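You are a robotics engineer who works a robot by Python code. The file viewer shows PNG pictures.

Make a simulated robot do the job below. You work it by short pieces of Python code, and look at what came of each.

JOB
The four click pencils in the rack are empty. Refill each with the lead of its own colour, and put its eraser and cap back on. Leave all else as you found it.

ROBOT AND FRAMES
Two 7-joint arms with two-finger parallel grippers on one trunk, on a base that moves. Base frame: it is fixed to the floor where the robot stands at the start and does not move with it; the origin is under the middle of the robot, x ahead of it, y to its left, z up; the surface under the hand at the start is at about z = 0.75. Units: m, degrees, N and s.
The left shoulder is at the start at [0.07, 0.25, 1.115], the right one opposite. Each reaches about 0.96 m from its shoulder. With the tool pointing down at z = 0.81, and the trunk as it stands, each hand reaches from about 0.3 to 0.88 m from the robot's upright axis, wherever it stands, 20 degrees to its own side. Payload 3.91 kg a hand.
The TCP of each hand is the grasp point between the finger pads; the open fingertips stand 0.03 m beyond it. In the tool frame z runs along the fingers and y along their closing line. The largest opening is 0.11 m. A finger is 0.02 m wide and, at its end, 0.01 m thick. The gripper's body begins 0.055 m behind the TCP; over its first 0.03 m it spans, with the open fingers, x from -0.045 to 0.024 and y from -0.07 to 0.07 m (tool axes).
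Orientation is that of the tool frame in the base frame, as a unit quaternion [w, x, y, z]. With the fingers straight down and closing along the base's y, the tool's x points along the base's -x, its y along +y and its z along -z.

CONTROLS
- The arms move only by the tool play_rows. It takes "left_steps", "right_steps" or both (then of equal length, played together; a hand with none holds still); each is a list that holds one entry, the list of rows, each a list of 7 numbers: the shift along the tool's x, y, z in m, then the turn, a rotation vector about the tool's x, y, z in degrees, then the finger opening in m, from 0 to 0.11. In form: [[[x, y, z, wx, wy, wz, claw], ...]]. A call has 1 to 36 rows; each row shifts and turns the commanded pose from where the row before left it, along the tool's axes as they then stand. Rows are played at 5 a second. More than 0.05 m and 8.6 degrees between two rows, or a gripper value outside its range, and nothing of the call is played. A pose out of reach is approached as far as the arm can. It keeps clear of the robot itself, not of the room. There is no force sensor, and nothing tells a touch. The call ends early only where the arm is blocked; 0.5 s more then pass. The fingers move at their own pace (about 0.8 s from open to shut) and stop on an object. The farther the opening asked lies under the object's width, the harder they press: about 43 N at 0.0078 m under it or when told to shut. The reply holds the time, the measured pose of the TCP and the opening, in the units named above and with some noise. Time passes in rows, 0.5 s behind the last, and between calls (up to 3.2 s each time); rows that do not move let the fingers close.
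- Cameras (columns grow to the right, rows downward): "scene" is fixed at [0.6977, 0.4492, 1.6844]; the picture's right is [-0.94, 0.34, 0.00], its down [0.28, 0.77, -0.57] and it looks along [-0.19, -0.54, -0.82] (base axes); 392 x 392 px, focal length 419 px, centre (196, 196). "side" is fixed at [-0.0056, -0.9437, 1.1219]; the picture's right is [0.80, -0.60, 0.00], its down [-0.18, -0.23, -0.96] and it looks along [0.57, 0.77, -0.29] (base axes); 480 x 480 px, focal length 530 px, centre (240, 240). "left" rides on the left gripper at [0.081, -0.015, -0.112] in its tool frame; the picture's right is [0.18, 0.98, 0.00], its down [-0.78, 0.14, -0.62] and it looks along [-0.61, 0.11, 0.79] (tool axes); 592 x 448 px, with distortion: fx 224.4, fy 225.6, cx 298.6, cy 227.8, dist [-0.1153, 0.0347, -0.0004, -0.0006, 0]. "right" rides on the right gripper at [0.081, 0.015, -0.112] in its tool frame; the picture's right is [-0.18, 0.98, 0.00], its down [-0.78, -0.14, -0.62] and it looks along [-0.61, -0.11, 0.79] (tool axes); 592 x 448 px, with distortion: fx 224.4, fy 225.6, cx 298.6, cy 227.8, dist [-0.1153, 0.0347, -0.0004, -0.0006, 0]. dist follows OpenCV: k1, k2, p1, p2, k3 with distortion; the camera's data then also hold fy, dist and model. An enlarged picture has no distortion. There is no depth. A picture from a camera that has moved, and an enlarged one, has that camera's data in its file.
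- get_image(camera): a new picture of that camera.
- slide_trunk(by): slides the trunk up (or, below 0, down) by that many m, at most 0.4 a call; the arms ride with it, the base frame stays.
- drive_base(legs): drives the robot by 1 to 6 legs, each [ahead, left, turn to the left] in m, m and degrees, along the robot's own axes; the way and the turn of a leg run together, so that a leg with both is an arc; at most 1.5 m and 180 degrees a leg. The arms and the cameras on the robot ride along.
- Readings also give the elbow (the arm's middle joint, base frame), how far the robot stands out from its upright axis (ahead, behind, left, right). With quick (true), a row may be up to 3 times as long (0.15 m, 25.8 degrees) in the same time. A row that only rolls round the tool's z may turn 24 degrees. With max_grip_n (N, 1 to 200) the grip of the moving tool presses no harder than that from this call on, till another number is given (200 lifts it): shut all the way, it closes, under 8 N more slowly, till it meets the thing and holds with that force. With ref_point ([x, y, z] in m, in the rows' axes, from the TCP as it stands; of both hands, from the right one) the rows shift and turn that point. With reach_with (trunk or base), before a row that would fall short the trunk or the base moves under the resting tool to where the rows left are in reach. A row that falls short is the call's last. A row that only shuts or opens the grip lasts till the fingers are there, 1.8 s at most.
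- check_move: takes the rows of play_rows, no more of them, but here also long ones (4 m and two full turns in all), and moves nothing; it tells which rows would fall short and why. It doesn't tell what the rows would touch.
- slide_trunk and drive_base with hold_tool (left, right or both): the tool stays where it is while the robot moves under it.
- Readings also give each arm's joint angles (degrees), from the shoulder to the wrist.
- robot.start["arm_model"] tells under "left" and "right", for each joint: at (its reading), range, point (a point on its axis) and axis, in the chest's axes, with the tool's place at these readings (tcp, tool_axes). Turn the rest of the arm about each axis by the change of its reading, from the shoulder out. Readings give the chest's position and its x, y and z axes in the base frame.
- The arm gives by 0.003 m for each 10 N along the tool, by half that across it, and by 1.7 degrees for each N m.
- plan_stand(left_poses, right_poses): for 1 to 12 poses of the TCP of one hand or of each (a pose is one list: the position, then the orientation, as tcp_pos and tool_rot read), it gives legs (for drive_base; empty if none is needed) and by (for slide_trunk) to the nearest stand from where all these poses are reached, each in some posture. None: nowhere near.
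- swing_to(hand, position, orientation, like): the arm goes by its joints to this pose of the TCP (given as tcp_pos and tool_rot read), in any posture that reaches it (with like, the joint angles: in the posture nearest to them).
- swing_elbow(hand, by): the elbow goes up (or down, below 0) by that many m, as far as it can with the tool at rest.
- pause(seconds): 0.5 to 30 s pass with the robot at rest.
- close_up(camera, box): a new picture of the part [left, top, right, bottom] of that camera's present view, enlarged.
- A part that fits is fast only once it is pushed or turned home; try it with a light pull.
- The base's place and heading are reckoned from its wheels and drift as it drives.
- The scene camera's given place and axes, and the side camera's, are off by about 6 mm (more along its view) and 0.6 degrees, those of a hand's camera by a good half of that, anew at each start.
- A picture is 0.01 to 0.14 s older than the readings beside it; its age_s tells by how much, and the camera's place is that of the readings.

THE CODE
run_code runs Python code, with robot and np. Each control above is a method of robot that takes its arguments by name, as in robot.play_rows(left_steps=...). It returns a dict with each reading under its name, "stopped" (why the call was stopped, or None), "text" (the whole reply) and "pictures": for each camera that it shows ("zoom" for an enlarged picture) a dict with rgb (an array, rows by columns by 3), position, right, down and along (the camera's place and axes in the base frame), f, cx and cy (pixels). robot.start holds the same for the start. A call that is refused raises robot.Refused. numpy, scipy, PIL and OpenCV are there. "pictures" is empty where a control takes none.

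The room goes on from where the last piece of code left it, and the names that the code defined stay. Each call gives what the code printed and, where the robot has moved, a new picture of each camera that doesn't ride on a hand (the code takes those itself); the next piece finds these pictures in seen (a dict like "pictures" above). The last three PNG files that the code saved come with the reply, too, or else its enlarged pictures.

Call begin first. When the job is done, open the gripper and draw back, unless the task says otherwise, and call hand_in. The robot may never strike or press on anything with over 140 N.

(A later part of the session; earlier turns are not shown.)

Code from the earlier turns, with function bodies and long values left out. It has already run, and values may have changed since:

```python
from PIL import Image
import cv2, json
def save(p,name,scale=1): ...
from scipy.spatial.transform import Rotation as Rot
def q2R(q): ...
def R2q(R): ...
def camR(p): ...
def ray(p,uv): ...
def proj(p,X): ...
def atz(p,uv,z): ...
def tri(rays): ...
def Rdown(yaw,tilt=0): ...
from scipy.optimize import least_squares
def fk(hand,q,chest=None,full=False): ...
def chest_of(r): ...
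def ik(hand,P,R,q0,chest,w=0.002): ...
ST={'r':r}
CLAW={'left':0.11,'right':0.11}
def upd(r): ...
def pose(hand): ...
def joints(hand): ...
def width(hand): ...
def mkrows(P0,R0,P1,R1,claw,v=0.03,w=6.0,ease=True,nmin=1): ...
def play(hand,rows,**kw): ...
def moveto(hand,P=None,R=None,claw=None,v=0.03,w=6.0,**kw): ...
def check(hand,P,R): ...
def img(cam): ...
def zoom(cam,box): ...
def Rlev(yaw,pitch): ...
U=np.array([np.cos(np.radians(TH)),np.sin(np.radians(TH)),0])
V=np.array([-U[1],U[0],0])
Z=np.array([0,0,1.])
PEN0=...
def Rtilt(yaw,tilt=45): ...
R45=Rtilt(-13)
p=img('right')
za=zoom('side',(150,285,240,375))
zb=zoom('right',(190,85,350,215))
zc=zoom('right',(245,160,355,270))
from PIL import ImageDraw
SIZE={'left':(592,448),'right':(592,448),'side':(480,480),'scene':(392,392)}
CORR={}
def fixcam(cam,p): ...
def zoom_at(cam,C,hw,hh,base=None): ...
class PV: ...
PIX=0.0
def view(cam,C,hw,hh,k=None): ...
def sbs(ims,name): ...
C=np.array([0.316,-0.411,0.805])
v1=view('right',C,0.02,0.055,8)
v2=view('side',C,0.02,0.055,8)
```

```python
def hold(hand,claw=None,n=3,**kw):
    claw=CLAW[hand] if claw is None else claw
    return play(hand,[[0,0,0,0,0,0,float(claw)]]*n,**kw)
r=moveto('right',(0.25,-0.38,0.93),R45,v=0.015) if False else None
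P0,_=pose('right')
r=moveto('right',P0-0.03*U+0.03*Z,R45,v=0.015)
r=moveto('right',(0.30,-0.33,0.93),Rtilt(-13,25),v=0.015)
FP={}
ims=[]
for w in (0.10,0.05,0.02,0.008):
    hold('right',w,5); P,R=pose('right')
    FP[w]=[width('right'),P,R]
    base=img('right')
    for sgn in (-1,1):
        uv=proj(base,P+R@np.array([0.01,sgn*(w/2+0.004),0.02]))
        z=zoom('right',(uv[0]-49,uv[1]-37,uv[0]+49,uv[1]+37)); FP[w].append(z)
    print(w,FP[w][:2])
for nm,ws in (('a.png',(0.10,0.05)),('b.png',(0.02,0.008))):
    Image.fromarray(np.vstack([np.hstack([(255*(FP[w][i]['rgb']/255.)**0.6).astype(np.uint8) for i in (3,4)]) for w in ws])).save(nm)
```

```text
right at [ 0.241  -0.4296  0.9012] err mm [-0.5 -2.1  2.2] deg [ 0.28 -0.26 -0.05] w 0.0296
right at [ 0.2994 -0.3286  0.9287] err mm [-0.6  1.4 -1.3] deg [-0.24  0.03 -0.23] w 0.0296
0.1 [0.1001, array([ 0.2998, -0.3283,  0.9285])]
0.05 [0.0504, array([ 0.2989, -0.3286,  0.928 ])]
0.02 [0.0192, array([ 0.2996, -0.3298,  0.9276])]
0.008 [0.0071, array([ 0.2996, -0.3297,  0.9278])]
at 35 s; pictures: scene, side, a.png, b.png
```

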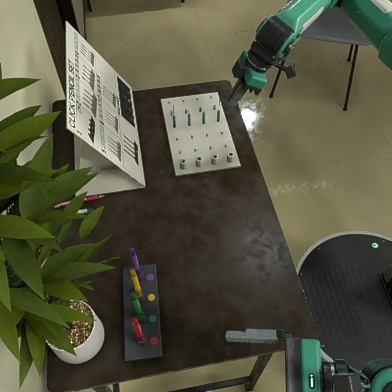

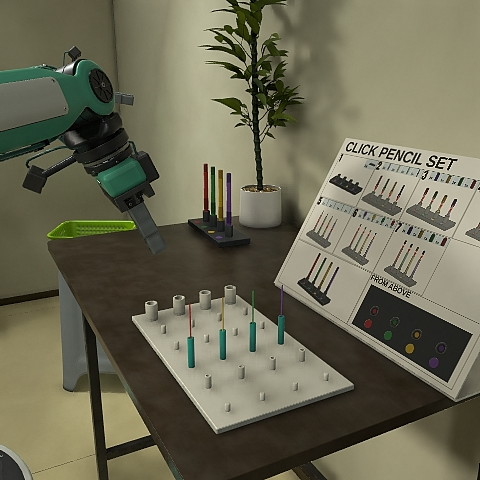

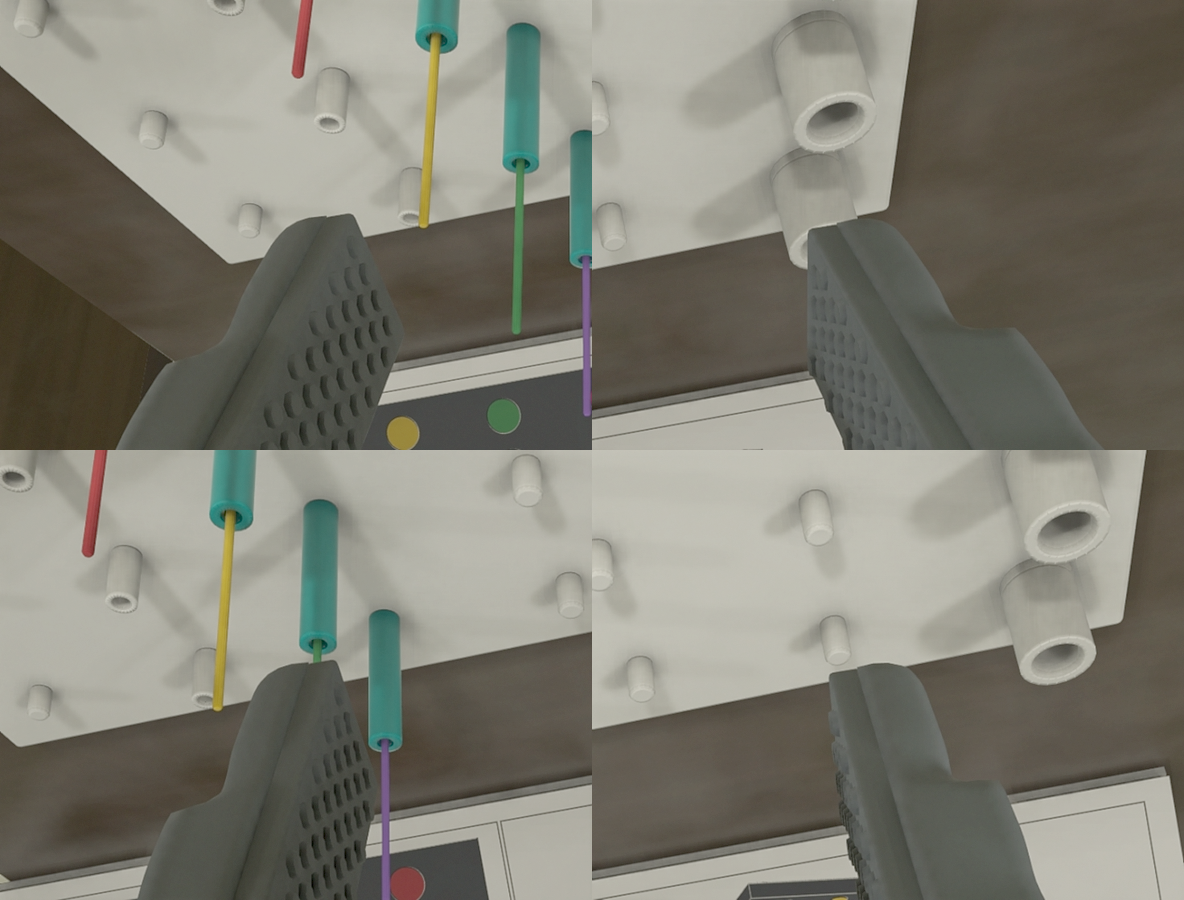

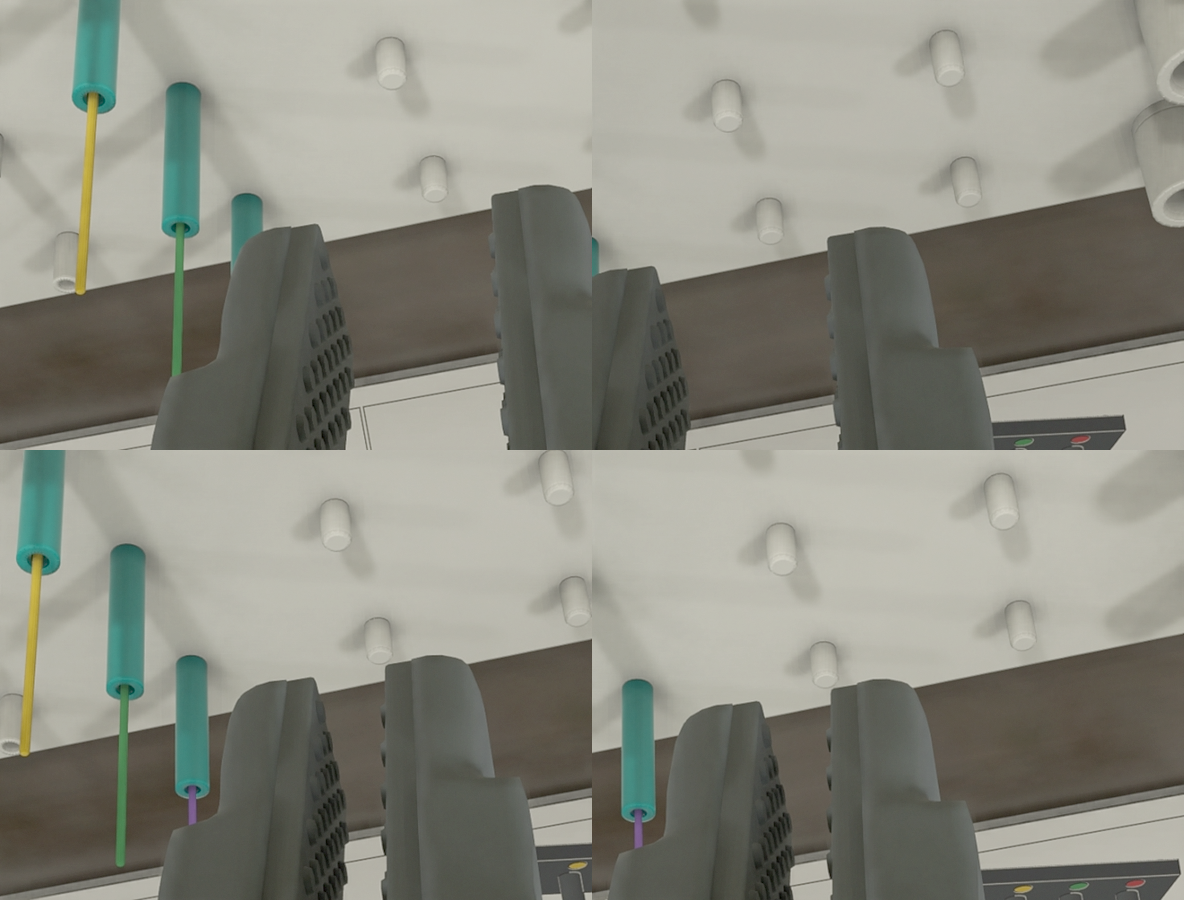

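```python
def nominal_mount(sgn):
    t=np.array([0.081,0.015*sgn,-0.112]); return t
# tool frame from a picture's own camera data
p0=robot.start
def mount_from(hand,n=1):
    r=upd(robot.pause(seconds=0.5)); P,R=pose(hand); c=img(hand); return R.T@(c['position']-P),R.T@camR(c)
tm,Rm=mount_from('right'); print(tm,Rm)
obs={0.10:[(352,214),(217,229)],0.05:[(337,210),(238,224)],0.02:[(319,224),(236,237)],0.008:[(315,228),(239,238)]}
def res(x):
    o=[]
    for w in obs:
        for i,sg in enumerate((-1,1)):
            z=FP[w][3+i]; X=np.array([x[0],x[1]+sg*(FP[w][0]/2+x[3]),x[2]])
            X=Rot.from_rotvec([x[4],0,x[5]]).as_matrix()@(X-np.array([x[0],x[1],x[2]]))+x[:3]
            c=Rm.T@(X-tm); o+=[c[0]/c[2]*z['f']+z['cx']-obs[w][i][0],c[1]/c[2]*z['f']+z['cy']-obs[w][i][1]]
    return np.r_[o,x[4]*100,x[5]*100]
s=least_squares(res,[0.01,0,0.03,0,0,0]); print(s.x*1000,s.fun.round(1))
def rep(hand='right'):
    r=ST['r']; print(r['time_s'],np.array(r[hand+'_tcp_pos'])*1000,r[hand+'_tool_rot'],r[hand+'_joint angles'],r['chest position'],r[hand+'_gripper_width'])
for i in range(5):
    hold('right',0.02,2); rep()
for i in range(2):
    upd(robot.pause(seconds=1)); rep()
```

```text
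[ 0.0793  0.0139 -0.1126] [[-0.1769 -0.7758 -0.6058]
 [ 0.9841 -0.1379 -0.1108]
 [ 0.0023 -0.6159  0.7879]]
[ 4.7641 -3.3357 30.2768  0.886   4.7002 -4.6888] [ 0.1  0.   0.3 -0.  -0.7 -0.1 -0.6 -0.3  1.1 -0.4 -0.9  0.3 -0.7 -0.7  1.4  1.1  0.5 -0.5]
36.0 [ 299.6 -329.5  928. ] [0.214, 0.111, 0.97, -0.027] [78.6, 83.7, -73.2, 132.2, -106.4, 78.7, -130.0] [-0.078, 0.1485, 1.0749] 0.0202
36.5 [ 299.6 -329.4  928.1] [0.214, 0.111, 0.97, -0.027] [78.6, 83.7, -73.2, 132.2, -106.4, 78.7, -130.0] [-0.078, 0.1485, 1.0749] 0.0202
37.0 [ 299.6 -329.4  928. ] [0.214, 0.111, 0.97, -0.027] [78.6, 83.7, -73.2, 132.2, -106.4, 78.7, -130.0] [-0.078, 0.1485, 1.0749] 0.0202
37.5 [ 299.6 -329.4  928. ] [0.214, 0.111, 0.97, -0.027] [78.6, 83.7, -73.2, 132.2, -106.4, 78.7, -130.0] [-0.078, 0.1485, 1.0749] 0.0202
38.0 [ 299.6 -329.4  928. ] [0.214, 0.111, 0.97, -0.027] [78.6, 83.7, -73.2, 132.2, -106.4, 78.7, -130.0] [-0.078, 0.1485, 1.0749] 0.0202
39.0 [ 299.6 -329.4  928. ] [0.214, 0.111, 0.97, -0.027] [78.6, 83.7, -73.2, 132.2, -106.4, 78.7, -130.0] [-0.078, 0.1485, 1.0749] 0.0202
40.0 [ 299.6 -329.4  928. ] [0.214, 0.111, 0.97, -0.027] [78.6, 83.7, -73.2, 132.2, -106.4, 78.7, -130.0] [-0.078, 0.1485, 1.0749] 0.0202
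at 40 s; pictures: scene, side
```

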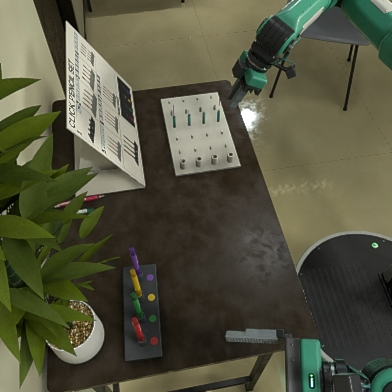

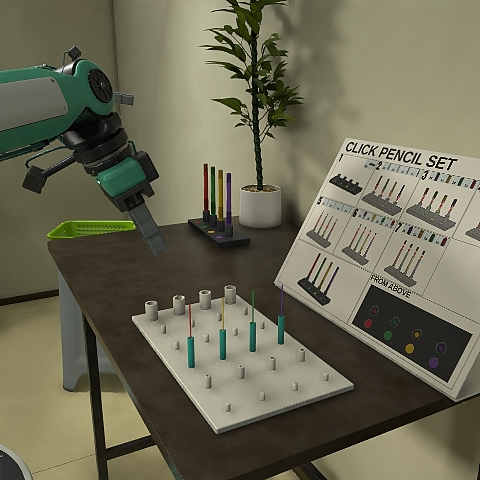

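```python
def step(hand,d,n=1,claw=None,extra=1,**kw):
    _,R=pose(hand); claw=CLAW[hand] if claw is None else claw
    sh=R.T@np.array(d,float)/n
    rows=[[*map(float,sh),0,0,0,float(claw)]]*n+[[0,0,0,0,0,0,float(claw)]]*extra
    return play(hand,rows,**kw)
def gray(p): return cv2.cvtColor(p['rgb'],cv2.COLOR_RGB2GRAY).astype(np.float32)
def track(t,im):
    m=cv2.matchTemplate(im,t,cv2.TM_CCOEFF_NORMED); _,mx,_,(x,y)=cv2.minMaxLoc(m)
    def sub(a,b,c): return 0.5*(a-c)/(a-2*b+c)
    return np.array([x+sub(m[y,x-1],m[y,x],m[y,x+1]),y+sub(m[y-1,x],m[y,x],m[y+1,x])])
box=(105,180,185,260)
z0=zoom('side',box); save(z0,'a.png'); g0=gray(z0); T=g0[130:440,130:370]; t0=track(T,g0)
P0,R0=pose('right'); c0=img('right')['position']; depth=(P0-z0['position'])@z0['along']; mmpx=depth/z0['f']*1000
A=z0['right']; tot=np.zeros(3)
for d in [A]*4+[-A]*6+[A]*2+[Z]*3+[-Z]*5+[Z]*2:
    step('right',d*0.0005); tot+=d*0.5
    P,_=pose('right'); c=img('right')['position']; t=(track(T,gray(zoom('side',box)))-t0)*mmpx
    f=lambda v: np.array([v@A,v[2]]).round(2)
    print('cmd',f(tot),'tcp',f((P-P0)*1000),'cam',f((c-c0)*1000),'seen',np.array([t[0],-t[1]/0.97]).round(2))
```

```text
cmd [0.5 0. ] tcp [ 0.38 -0.6 ] cam [ 2.  -0.9] seen [0.66 0.03]
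cmd [1. 0.] tcp [ 0.8 -0.6] cam [ 0.26 -2.8 ] seen [0.07 0.02]
cmd [1.5 0. ] tcp [ 1.28 -0.3 ] cam [ 1.38 -1.5 ] seen [1.05 0.01]
cmd [2. 0.] tcp [ 1.92 -1.  ] cam [ 2.26 -0.7 ] seen [1.15 0.09]
cmd [1.5 0. ] tcp [ 1.98 -1.  ] cam [ 2.26 -0.7 ] seen [1.13 0.08]
cmd [1. 0.] tcp [ 1.92 -1.1 ] cam [ 2.26 -0.8 ] seen [1.1  0.06]
cmd [0.5 0. ] tcp [-0.16  0.4 ] cam [ 0.54 -1.4 ] seen [-0.01 -0.02]
cmd [-0.  0.] tcp [-0.66 -1.6 ] cam [-0.34 -0.5 ] seen [-1.07 -0.09]
cmd [-0.5  0. ] tcp [-0.6 -1.7] cam [-0.28 -0.5 ] seen [-1.05 -0.07]
cmd [-1.  0.] tcp [-1.22 -0.2 ] cam [-0.84 -1.4 ] seen [-1.04 -0.12]
cmd [-0.5  0. ] tcp [-1.14 -0.1 ] cam [-0.84 -1.3 ] seen [-0.9  -0.22]
cmd [-0.  0.] tcp [-0.24  0.6 ] cam [ 0.1 -0.6] seen [0.11 0.03]
cmd [-0.   0.5] tcp [-0.38  0.7 ] cam [-0.04 -0.5 ] seen [ 0.04 -0.  ]
cmd [-0.  1.] tcp [-0.68  1.1 ] cam [0.66 0.8 ] seen [0.46 0.09]
cmd [-0.   1.5] tcp [-0.68  1.  ] cam [0.66 0.8 ] seen [0.48 0.1 ]
cmd [-0.  1.] tcp [1.98 1.1 ] cam [ 0.44 -1.1 ] seen [0.94 0.07]
cmd [-0.   0.5] tcp [0.22 0.5 ] cam [-0.64 -0.7 ] seen [-0.06 -0.06]
cmd [-0.  0.] tcp [-1.3 -2.5] cam [ 0.28 -1.2 ] seen [-0.53 -0.1 ]
cmd [-0.  -0.5] tcp [ 0.04 -1.7 ] cam [ 0.24 -2.1 ] seen [-1.08 -0.11]
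cmd [-0. -1.] tcp [ 0.7 -2.5] cam [ 0.18 -3.  ] seen [-0.38 -0.04]
cmd [-0.  -0.5] tcp [ 0.56 -2.4 ] cam [ 0.04 -3.  ] seen [-0.47 -0.07]
cmd [-0.  0.] tcp [ 0.56 -2.4 ] cam [ 0.04 -3.  ] seen [-0.47 -0.07]
at 51 s; pictures: scene, side, a.png
```

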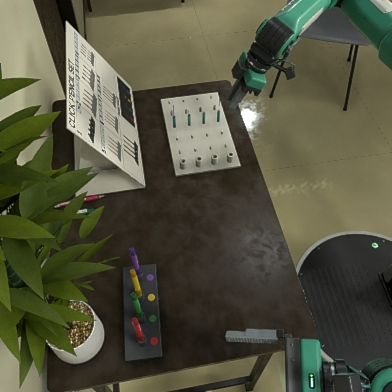

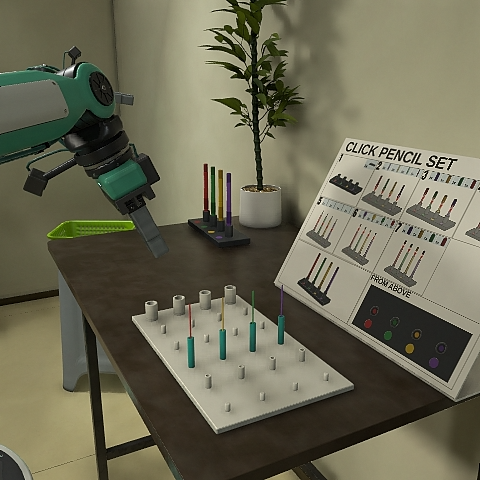

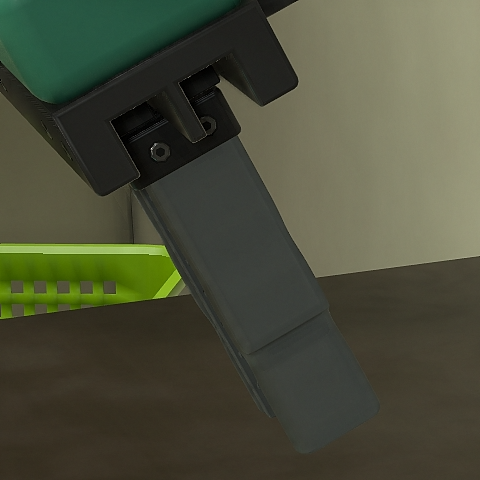

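```python
box=(105,180,185,260)
z0=zoom('side',box); g0=gray(z0); T=g0[70:180,110:235]; t0=track(T,g0)
def seen_side(): 
    t=(track(T,gray(zoom('side',box)))-t0)*mmpx; return np.array([t[0],-t[1]/0.99]).round(2)
tot=np.zeros(3)
f=lambda v: np.array([v@A,v[2]]).round(2)
for d in [A]*5+[-A]*7+[A]*2+[Z]*5+[-Z]*8+[Z]*3:
    step('right',d*0.0005); tot+=d*0.5
    print('cmd',f(tot),'seen',seen_side(),joints('right'),ST['r']['chest position'][2])
```

```text
cmd [0.5 0. ] seen [-0.14  0.21] [  78.1   83.7  -73.2  132.  -106.8   78.3 -130. ] 1.0749
cmd [1. 0.] seen [0.85 1.65] [  78.2   83.6  -73.1  131.9 -106.7   78.5 -130.1] 1.0749
cmd [1.5 0. ] seen [0.69 1.98] [  78.2   83.4  -73.1  131.9 -106.7   78.6 -129.9] 1.0749
cmd [2. 0.] seen [0.69 2.06] [  78.2   83.4  -73.   131.9 -106.7   78.6 -129.9] 1.0749
cmd [2.5 0. ] seen [1.3  2.26] [  78.2   83.4  -73.   131.8 -106.6   78.6 -130. ] 1.0749
cmd [2. 0.] seen [1.33 1.29] [  78.1   83.6  -73.1  131.8 -106.7   78.5 -130.1] 1.0749
cmd [1.5 0. ] seen [1.24 1.49] [  78.1   83.5  -73.   131.8 -106.7   78.5 -130.1] 1.0749
cmd [1. 0.] seen [-0.11  1.7 ] [  78.2   83.6  -73.   132.  -106.7   78.5 -130. ] 1.0749
cmd [0.5 0. ] seen [-0.2   1.89] [  78.2   83.6  -73.   132.  -106.6   78.6 -130. ] 1.0749
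cmd [-0.  0.] seen [-1.17  2.32] [  78.2   83.6  -72.9  132.2 -106.6   78.7 -129.8] 1.0749
cmd [-0.5  0. ] seen [-1.1   2.24] [  78.2   83.6  -72.9  132.2 -106.6   78.7 -129.8] 1.0749
cmd [-1.  0.] seen [-2.1   2.65] [  78.2   83.6  -72.9  132.4 -106.7   78.7 -129.6] 1.0749
cmd [-0.5  0. ] seen [-2.    2.47] [  78.2   83.6  -72.9  132.3 -106.6   78.7 -129.6] 1.0749
cmd [-0.  0.] seen [-0.88  2.7 ] [  78.2   83.5  -72.9  132.2 -106.6   78.8 -129.7] 1.0749
cmd [-0.   0.5] seen [-1.02  2.82] [  78.2   83.4  -72.9  132.2 -106.6   78.8 -129.7] 1.0749
cmd [-0.  1.] seen [-1.09  3.93] [  78.3   83.6  -72.7  132.2 -106.4   78.8 -129.9] 1.0749
cmd [-0.   1.5] seen [-1.05  3.87] [  78.3   83.6  -72.8  132.2 -106.4   78.8 -129.9] 1.0749
cmd [-0.  2.] seen [-1.17  5.11] [  78.4   83.5  -72.6  132.2 -106.3   79.  -129.9] 1.0749
cmd [-0.   2.5] seen [-1.14  5.1 ] [  78.4   83.5  -72.6  132.2 -106.3   79.  -129.9] 1.0749
cmd [-0.  2.] seen [-1.15  5.09] [  78.4   83.5  -72.6  132.2 -106.3   79.  -129.9] 1.0749
cmd [-0.   1.5] seen [-1.19  4.19] [  78.3   83.5  -72.7  132.2 -106.4   78.9 -129.8] 1.0749
cmd [-0.  1.] seen [-1.3   3.38] [  78.2   83.5  -72.8  132.2 -106.5   78.8 -129.8] 1.0749
cmd [-0.   0.5] seen [-1.34  2.48] [  78.1   83.5  -72.8  132.2 -106.6   78.7 -129.7] 1.0749
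cmd [-0.  0.] seen [-1.37  1.36] [  78.    83.7  -72.9  132.2 -106.7   78.6 -129.8] 1.0749
cmd [-0.  -0.5] seen [-1.54  0.69] [  77.9   83.7  -72.9  132.3 -106.8   78.5 -129.7] 1.0749
cmd [-0. -1.] seen [-0.54 -0.12] [  77.8   83.6  -73.   132.1 -106.9   78.4 -129.7] 1.0749
cmd [-0.  -1.5] seen [-0.51 -0.16] [  77.8   83.6  -73.   132.2 -106.9   78.4 -129.7] 1.0749
cmd [-0. -1.] seen [-0.49 -0.1 ] [  77.8   83.6  -73.   132.2 -106.9   78.4 -129.7] 1.0749
cmd [-0.  -0.5] seen [-0.49 -0.09] [  77.8   83.6  -73.   132.2 -106.9   78.4 -129.7] 1.0749
cmd [-0.  0.] seen [-0.65  2.15] [  78.    83.7  -72.7  132.1 -106.6   78.6 -130. ] 1.0749
at 68 s; pictures: scene, side, 208_zoom.png, 210_zoom.png, 212_zoom.png
```

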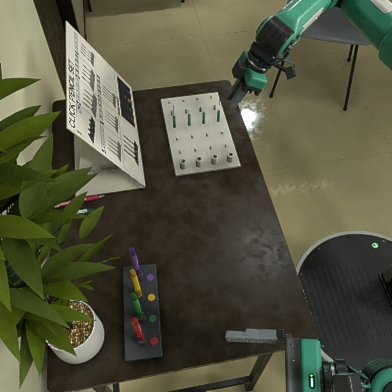

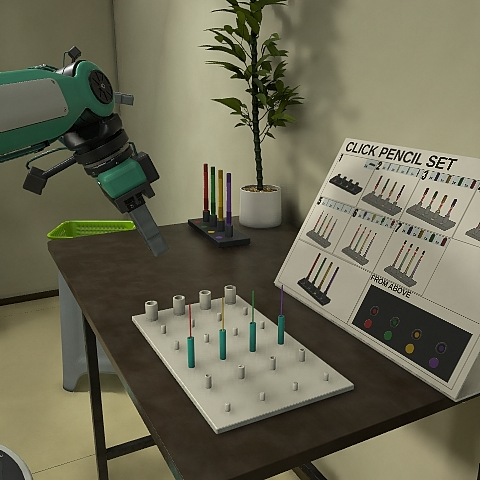

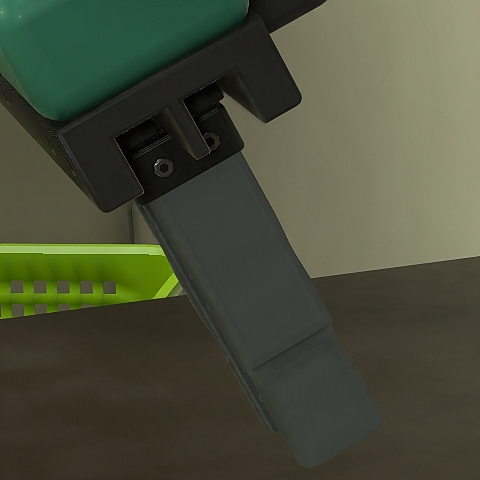

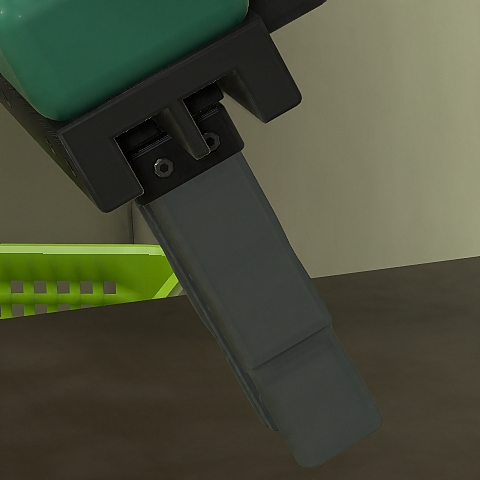

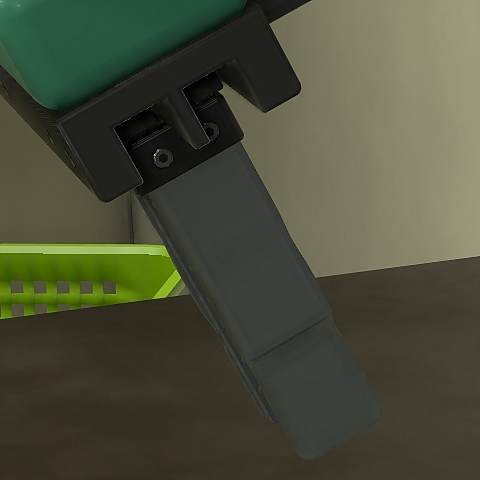

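```python
def seq(hand,ds,claw=None,**kw):
    _,R=pose(hand); claw=CLAW[hand] if claw is None else claw
    return play(hand,[[*map(float,R.T@np.array(d,float)),0,0,0,float(claw)] for d in ds],**kw)
O=np.zeros(3)
print('up 4 and down 4, one call')
for i in range(5):
    seq('right',[Z*0.002]*2+[O]*2+[-Z*0.001]*4+[O]); a=seen_side(); t=ST['r']['time_s']; tp=pose('right')[0]
    print(t,a,(tp*1000),end=' | '); hold('right',n=5); print(seen_side(),end=' | '); upd(robot.pause(seconds=2)); print(seen_side())
print('1.5 mm steps')
tot=np.zeros(3)
for d in [A]*3+[-A]*3+[Z]*3+[-Z]*3:
    step('right',d*0.0015,n=3,extra=3); tot+=d*1.5
    print('cmd',f(tot),'seen',seen_side(),f(pose('right')[0]*1000-P0*1000),ST['r']['time_s'])
Image.new('RGB',(8,8)).save('a.png')
```

```text
up 4 and down 4, one call
69.5 [-1.84  1.34] [ 299.  -328.8  926.7] | [-1.83  1.41] | [-1.83  1.41]
74.5 [-1.07  1.86] [ 300.  -329.4  926.3] | [-0.89  1.85] | [-0.89  1.86]
79.5 [-1.31  2.47] [ 300.1 -327.9  926.6] | [-1.26  2.53] | [-1.27  2.52]
84.5 [0.06 2.91] [ 300.2 -329.2  928.1] | [-0.01  3.05] | [-0.01  3.03]
89.5 [-0.19  2.33] [ 299.8 -329.5  927.7] | [-0.13  2.41] | [-0.13  2.41]
1.5 mm steps
cmd [1.5 0. ] seen [0.88 1.79] [ 1.46 -0.4 ] 93.9
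cmd [3. 0.] seen [1.98 1.89] [ 3.92 -1.7 ] 95.2
cmd [4.5 0. ] seen [4.02 1.37] [ 3.6 -2.1] 96.5
cmd [3. 0.] seen [2.74 1.78] [ 2.26 -2.5 ] 97.8
cmd [1.5 0. ] seen [0.27 2.  ] [ 0.18 -0.7 ] 99.1
cmd [-0.  0.] seen [0.29 2.01] [ 0.26 -0.7 ] 100.4
cmd [-0.   1.5] seen [-0.49  4.73] [0.66 1.6 ] 101.7
cmd [-0.  3.] seen [-0.66  6.02] [0.14 3.9 ] 103.0
cmd [-0.   4.5] seen [-0.67  7.06] [0.52 4.8 ] 104.3
cmd [-0.  3.] seen [-0.87  5.57] [0.4 1.9] 105.6
cmd [-0.   1.5] seen [-1.36  4.45] [-0.04  1.5 ] 106.9
cmd [-0.  0.] seen [-1.1   2.51] [-0.4 -0.1] 108.3
at 108 s; pictures: scene, side, a.png
```

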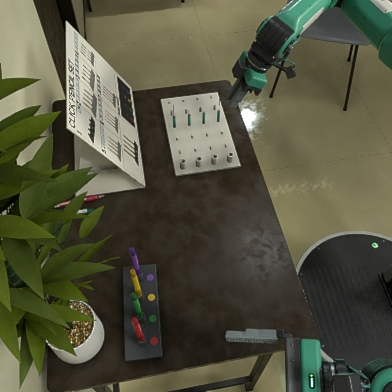

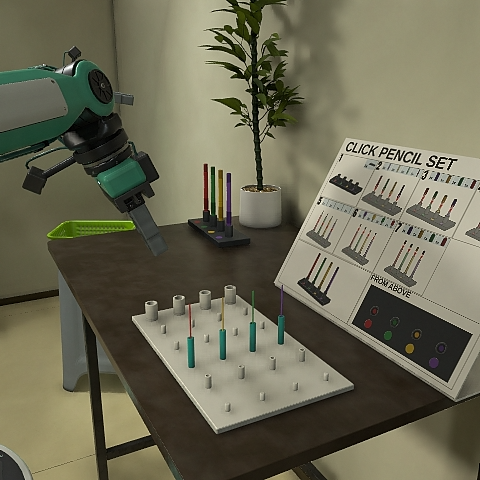

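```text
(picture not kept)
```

```python
# hand camera tracks the top of the yellow holder as a second view
base=img('right'); Cy=np.array([0.361,-0.419,0.80])
uv=proj(base,Cy); boxh=(uv[0]-49,uv[1]-37,uv[0]+49,uv[1]+37)
zh=zoom('right',boxh); gh=gray(zh); u0=proj(zh,Cy).astype(int); Th=gh[u0[1]-50:u0[1]+50,u0[0]-50:u0[0]+50]; th0=track(Th,gh)
mmh=((Cy-zh['position'])@zh['along'])/zh['f']*1000
def seen_hand(): return ((track(Th,gray(zoom('right',boxh)))-th0)*mmh).round(2)
print(seen_side(),seen_hand())
tot=0
for by in [0.002,0.002,0.001,0.0005,-0.0005,-0.001,-0.002,-0.002,-0.003,0.003]:
    r=upd(robot.slide_trunk(by=by)); tot+=by*1000
    print(round(tot,1),seen_side(),seen_hand(),joints('right'),r['chest position'],r['time_s'])
hold('right',n=2); print(seen_side(),seen_hand(),joints('right'))
hold('right',0.012,n=4); print(seen_hand(),joints('right'))
save(zh,'a.png')
```

```text
[-1.1   2.51] [ 0. -0.]
2.0 [-1.54  4.95] [-0.18 -1.58] [  77.6   83.8  -72.6  132.2 -106.8   78.4 -129.9] [-0.0795, 0.1483, 1.0791] 109.0
4.0 [-1.52  7.03] [-0.19 -3.2 ] [  77.7   83.7  -72.4  132.2 -106.5   78.7 -130. ] [-0.0794, 0.1482, 1.0791] 109.6
5.0 [-1.68  8.55] [-0.26 -4.12] [  77.8   83.7  -72.2  132.2 -106.4   78.9 -130. ] [-0.0794, 0.1482, 1.0791] 110.1
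5.5 [-1.64  8.42] [-0.28 -4.06] [  77.8   83.7  -72.2  132.2 -106.4   78.9 -130. ] [-0.0794, 0.1482, 1.0791] 110.6
5.0 [-1.66  8.57] [-0.27 -4.02] [  77.8   83.7  -72.2  132.2 -106.4   78.9 -130. ] [-0.0794, 0.1482, 1.0791] 111.1
4.0 [-1.64  7.53] [-0.37 -3.33] [  77.7   83.7  -72.3  132.2 -106.5   78.8 -129.9] [-0.0794, 0.1482, 1.0791] 111.6
2.0 [-1.67  5.39] [ 0.46 -1.75] [  77.5   83.8  -72.4  132.2 -106.7   78.5 -130. ] [-0.0795, 0.1482, 1.0791] 112.2
0.0 [-1.43  3.31] [ 0.07 -0.54] [  79.4   83.9  -74.2  132.2 -106.5   78.4 -130. ] [-0.0785, 0.149, 1.0768] 112.9
-3.0 [-0.47 -0.25] [-0.24  1.73] [  80.7   83.8  -75.5  132.1 -106.4   78.3 -130. ] [-0.0784, 0.1487, 1.0738] 113.7
0.0 [-0.86  2.86] [-0.39 -0.37] [  80.9   83.8  -75.2  132.1 -106.    78.7 -130. ] [-0.0783, 0.1487, 1.0738] 114.5
[-0.85  2.83] [-0.4  -0.35] [  80.9   83.7  -75.2  132.1 -106.1   78.7 -130. ]
[-0.48 -0.36] [  80.9   83.7  -75.2  132.1 -106.    78.8 -130. ]
at 116 s; pictures: scene, side, a.png
```

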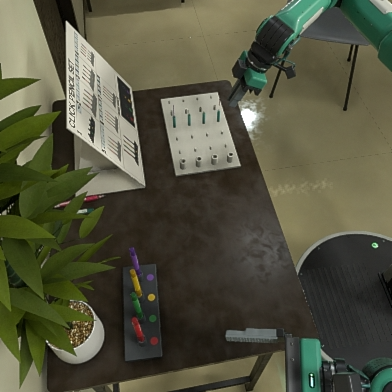

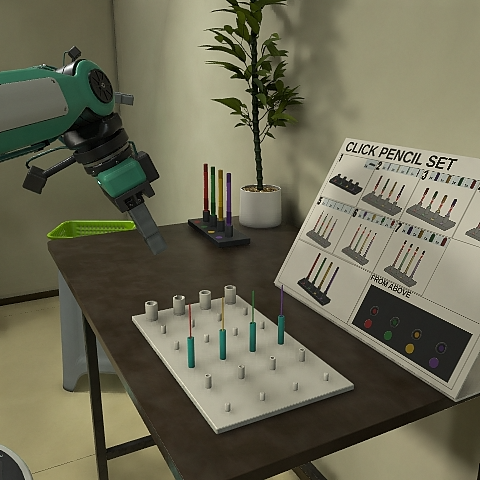

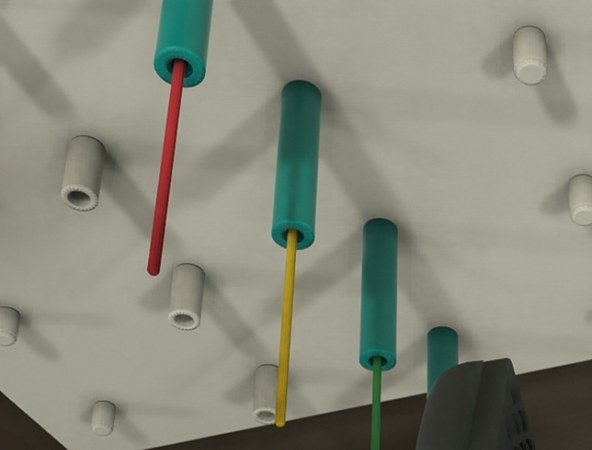

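```python
RL=Rlev(-90,0)
print(pose('left')[0])
check('left',(0.68,0.38,0.98),RL)
r=moveto('left',(0.68,0.38,0.98),RL,claw=0.01); print(joints('left'),r['left_elbow'])
check('left',(0.715,0.28,0.89),RL)
save(img('left'),'a.png',1.5)
```

```text
[0.5893 0.36   1.0704]
every row is in reach
left at [0.68   0.3812 0.9804] err mm [0.  1.2 0.4] deg [-0.29 -0.06  0.06] w 0.0094
[  98.1   57.5 -120.9   64.8   20.6   74.9 -110.7] [0.3363, 0.6491, 1.0992]
every row is in reach
at 121 s; pictures: scene, side, a.png
```

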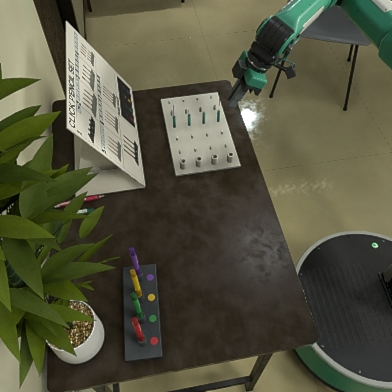

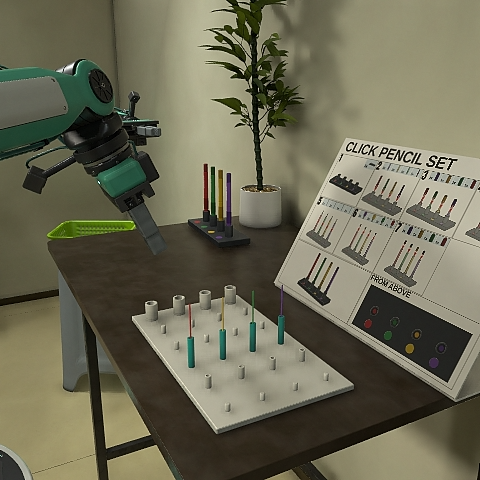

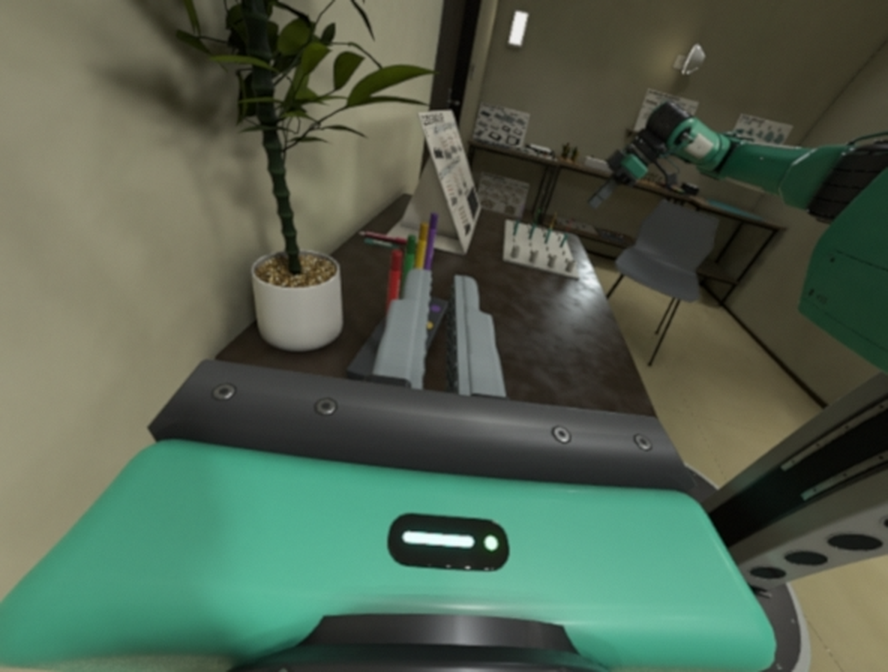

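```python
r=moveto('left',(0.705,0.265,0.885),RL,v=0.02); print(joints('left'),r['left_elbow'])
r=moveto('right',(0.42,-0.20,0.97),R45,claw=0.03)
r=moveto('right',PEN0['purple']-0.075*U+0.025*Z,R45); print(joints('right'))
save(img('left'),'a.png',1.5); save(img('right'),'b.png',1.5)
C=PEN0['purple']-0.015*Z
vl=view('left',C,0.025,0.035,12); vr=view('right',C,0.025,0.035,12)
sbs([vr.draw(),vl.draw()],'c.png')
```

```text
left at [0.705  0.2617 0.882 ] err mm [ 0.  -3.3 -3. ] deg [ 0.23 -0.11  0.11] w 0.0094
[  86.5   43.8 -117.4   58.4   25.7   68.3 -119. ] [0.3866, 0.5721, 1.0467]
right at [ 0.419  -0.2003  0.9716] err mm [-1.  -0.3  1.6] deg [ 0.11  0.12 -0.14] w 0.0301
right at [0.6104 0.0389 0.941 ] err mm [-0.5  1.5 -1. ] deg [-0.19 -0.06  0.25] w 0.0301
[  83.9   12.3  -82.7   91.  -140.3   85.9 -102.6]
at 129 s; pictures: scene, side, a.png, b.png, c.png
```

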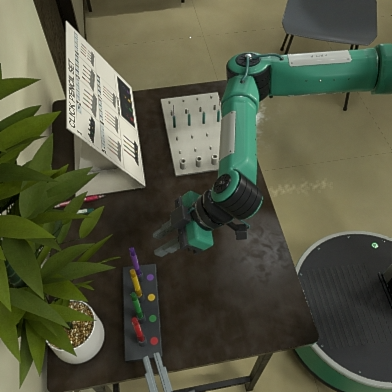

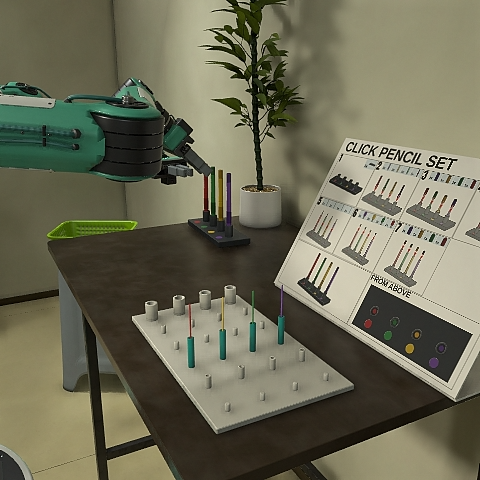

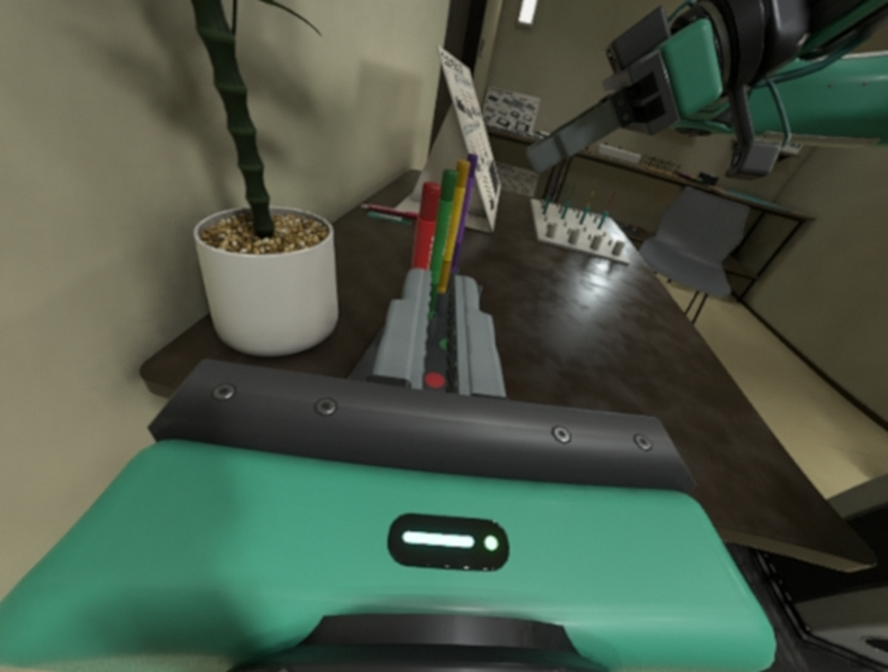

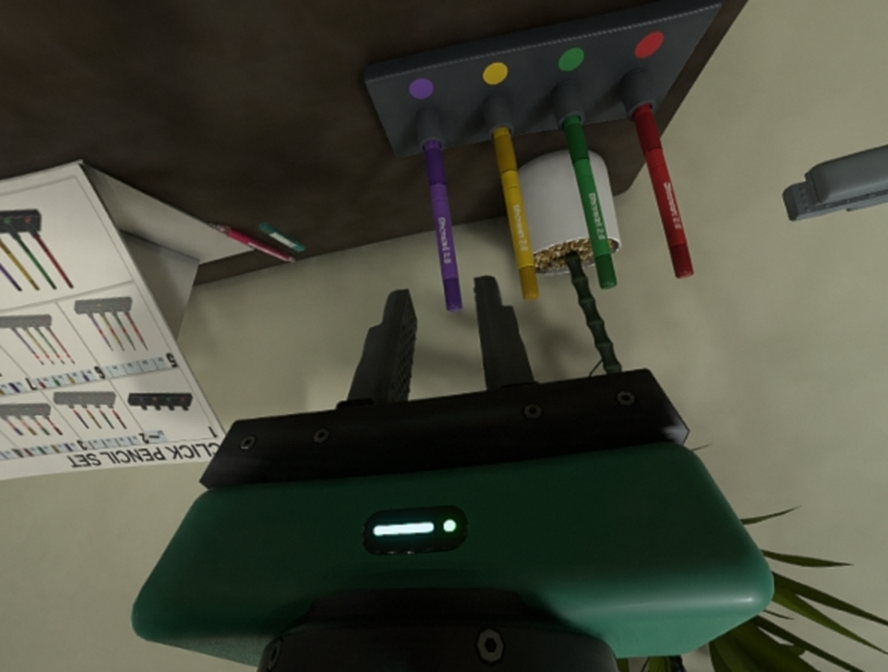

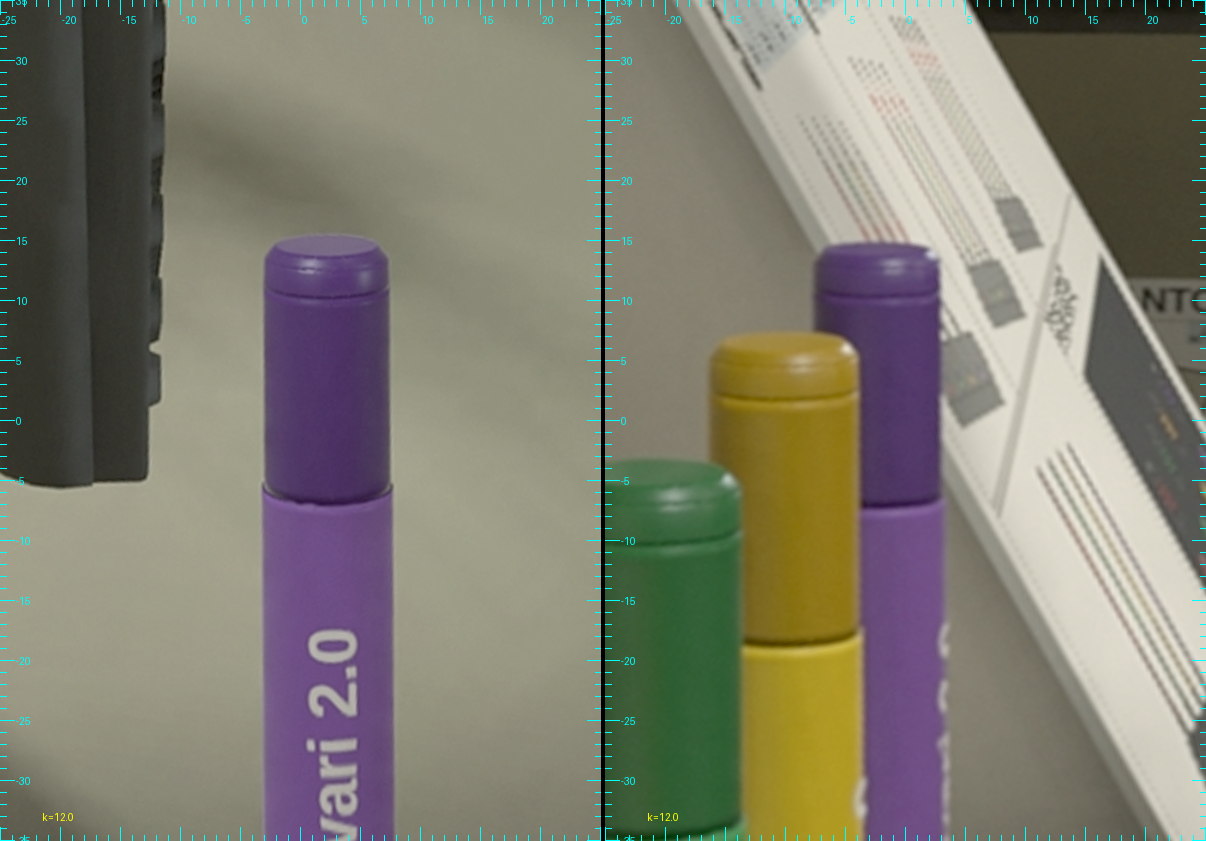

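```python
Gc=Rm.T@(s.x[:3]-tm); print(Gc)
Gt=np.array([0.007,0,0.029])
def Gw(p): return np.array(p['position'])+camR(p)@Gc
from scipy.ndimage import gaussian_filter1d
def _grad(prof,k,sig=0.12):
    g=gaussian_filter1d(prof.astype(float),max(sig*k,0.8),axis=0,order=1); return np.linalg.norm(g,axis=1)
def _sub(g,i):
    if i<=0 or i>=len(g)-1: return i
    a,b,c=g[i-1],g[i],g[i+1]; den=a-2*b+c
    return i+(0.5*(a-c)/den if den<0 else 0)
def cyl(pv,z0,z1,d,x0=0,rng=6,tol=0.15):
    """centre and width (mm) of an upright cylinder of about d mm between heights z0..z1"""
    m=(pv.zs>=z0)&(pv.zs<=z1); prof=(255*(pv.im[m]/255.)**0.7).mean(0); g=_grad(prof,pv.k)
    pk=[i for i in range(1,len(g)-1) if g[i]>=g[i-1] and g[i]>g[i+1]]
    best=None
    for i in pk:
        for j in pk:
            w=(j-i)/pv.k; c=pv.xs[0]+(i+j)/2/pv.k
            if abs(w-d)<=max(tol*d,0.35) and abs(c-x0)<=rng:
                sc_=np.sqrt(g[i]*g[j])
                if best is None or sc_>best[0]: best=(sc_,i,j)
    if best is None: return np.nan,np.nan,0
    _,i,j=best; a,b=_sub(g,i),_sub(g,j)
    return pv.xs[0]+(a+b)/2/pv.k,(b-a)/pv.k,best[0]*pv.k
def hedge(pv,x0,x1,z0,z1):
    m=(pv.xs>=x0)&(pv.xs<=x1); prof=(255*(pv.im[:,m]/255.)**0.7).mean(1); g=_grad(prof,pv.k)
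    idx=np.where((pv.zs>=z0)&(pv.zs<=z1))[0]; i=idx[np.argmax(g[idx])]
    return pv.zs[0]-_sub(g,i)/pv.k
def uvz(d): d=np.array(d); return np.array([d@U,d@V,d[2]])*1000
def mm(u=0,v=0,z=0): return (u*U+v*V+z*Z)/1000
def goG(G,v=0.02,claw=None,R=None,**kw):
    R=R45 if R is None else R
    return moveto('right',np.array(G)-R@Gt,R,claw=claw,v=v,**kw)
c=cyl(vr,-4,8,10.4); print(c, cyl(vr,-15,-8,11), hedge(vr,c[0]-1,c[0]+1,12,20),hedge(vr,c[0]-1,c[0]+1,-10,-3))
r=goG(PEN0['red']+mm(-35,0,-5),claw=0.032)
C=PEN0['red']-0.015*Z
vl=view('left',C,0.045,0.03,8); vr=view('right',C,0.025,0.03,8)
sbs([vr.draw([Gw(vr.p)]),vl.draw([Gw(vr.p)])],'a.png')
c=cyl(vr,-4,8,10.4); print(c, cyl(vr,-15,-8,11), hedge(vr,c[0]-1,c[0]+1,12,20),hedge(vr,c[0]-1,c[0]+1,-10,-3))
c2=cyl(vl,-4,8,10.4); print(c2,hedge(vl,c2[0]-1,c2[0]+1,12,20),hedge(vl,c2[0]-1,c2[0]+1,-10,-3))
X,e=tri([vr.ray(c[0],0),vl.ray(c2[0],0)]); print(X,e,uvz(X-Gw(vr.p)))
```

```text
[-0.0034 -0.0278  0.1597]
(np.float64(2.2154053828814284), np.float64(10.460801999827547), np.float64(298.20319671372033)) (np.float64(2.282958297791925), np.float64(10.83422671734011), np.float64(210.7276425926357)) 13.735411365515485 -7.126382201166173
right at [0.6691 0.1755 0.9383] err mm [ 0.9 -1.9  0.8] deg [ 0.17 -0.1   0.27] w 0.0323
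(np.float64(0.5430737031424115), np.float64(10.522948703689377), np.float64(205.00529552401625)) (np.float64(0.5204437790761034), np.float64(10.699214638009657), np.float64(150.87328743754705)) 14.586009643618024 -8.329931199882523
(np.float64(-2.7776400541087156), np.float64(11.102510362168715), np.float64(171.91987149575604)) 14.576196042990604 -9.186348808585414
[0.7202 0.1645 0.9013] [0.000255198144551065, 0.0002551981445513017] [ 34.5675   2.0501 -10.0114]
at 132 s; pictures: scene, side, a.png
```

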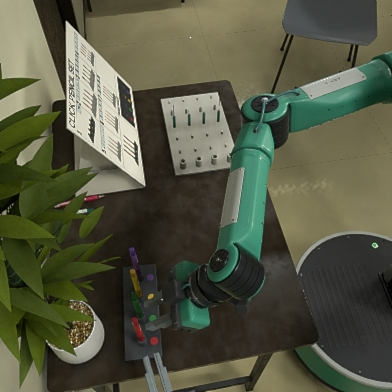

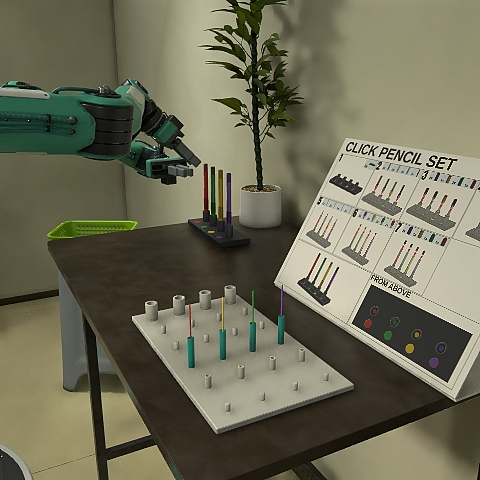

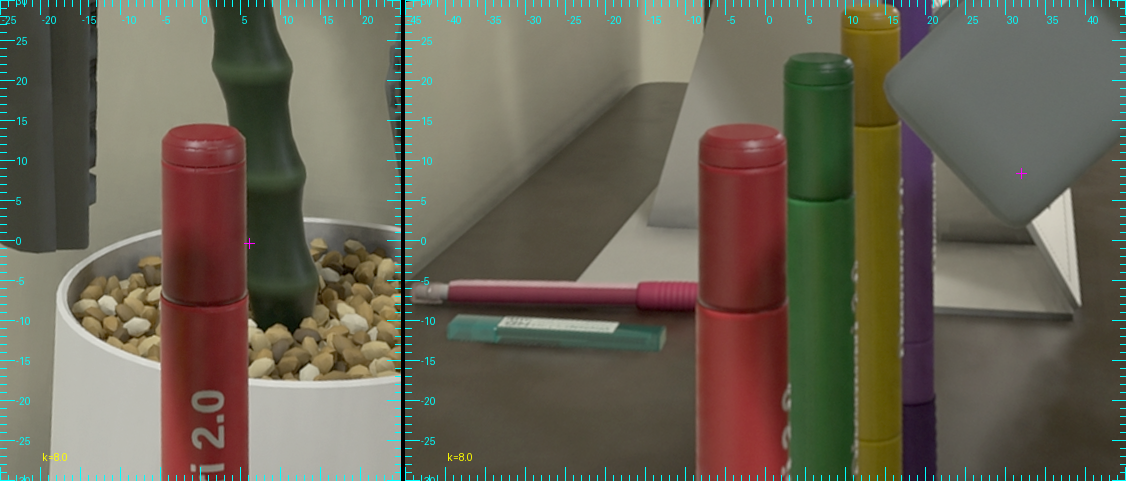

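```python
def onplane(ray_,P,n):
    o,d=ray_; return o+d*((P-o)@n)/(d@n)
G=Gw(vr.p)
Xc=onplane(vl.ray(31,2),G+V*(0.016+0.007),V); print('corner by left minus by right',uvz(Xc-G))
step('right',mm(25,2,-7),n=5)
def lookpen(C,hw=0.025,hh=0.025,k=11,name='a.png'):
    vr=view('right',C,hw,hh,k); vl=view('left',C,hw,hh,k); G=Gw(vr.p)
    sbs([vr.draw([G],label='right'),vl.draw([G],label='left')],name); return vr,vl,G
PEN={'red':np.array([0.7202,0.1645,0.9158])}
C=PEN['red']-0.015*Z
vr,vl,G=lookpen(C)
c=cyl(vr,-4,8,10.4); c2=cyl(vl,-4,8,10.8); X,e=tri([vr.ray(c[0],0),vl.ray(c2[0],0)]); print(c,c2,X,uvz(X-G))
```

```text
corner by left minus by right [-0.6213 23.      0.1909]
(np.float64(1.5437356974331102), np.float64(10.704849546442288), np.float64(220.25707629013382)) (np.float64(-0.6384873528987534), np.float64(10.143949422235677), np.float64(25.458974205592646)) [0.7209 0.1627 0.9003] [12.1867  0.2726 -4.4979]
at 133 s; pictures: scene, side, a.png
```

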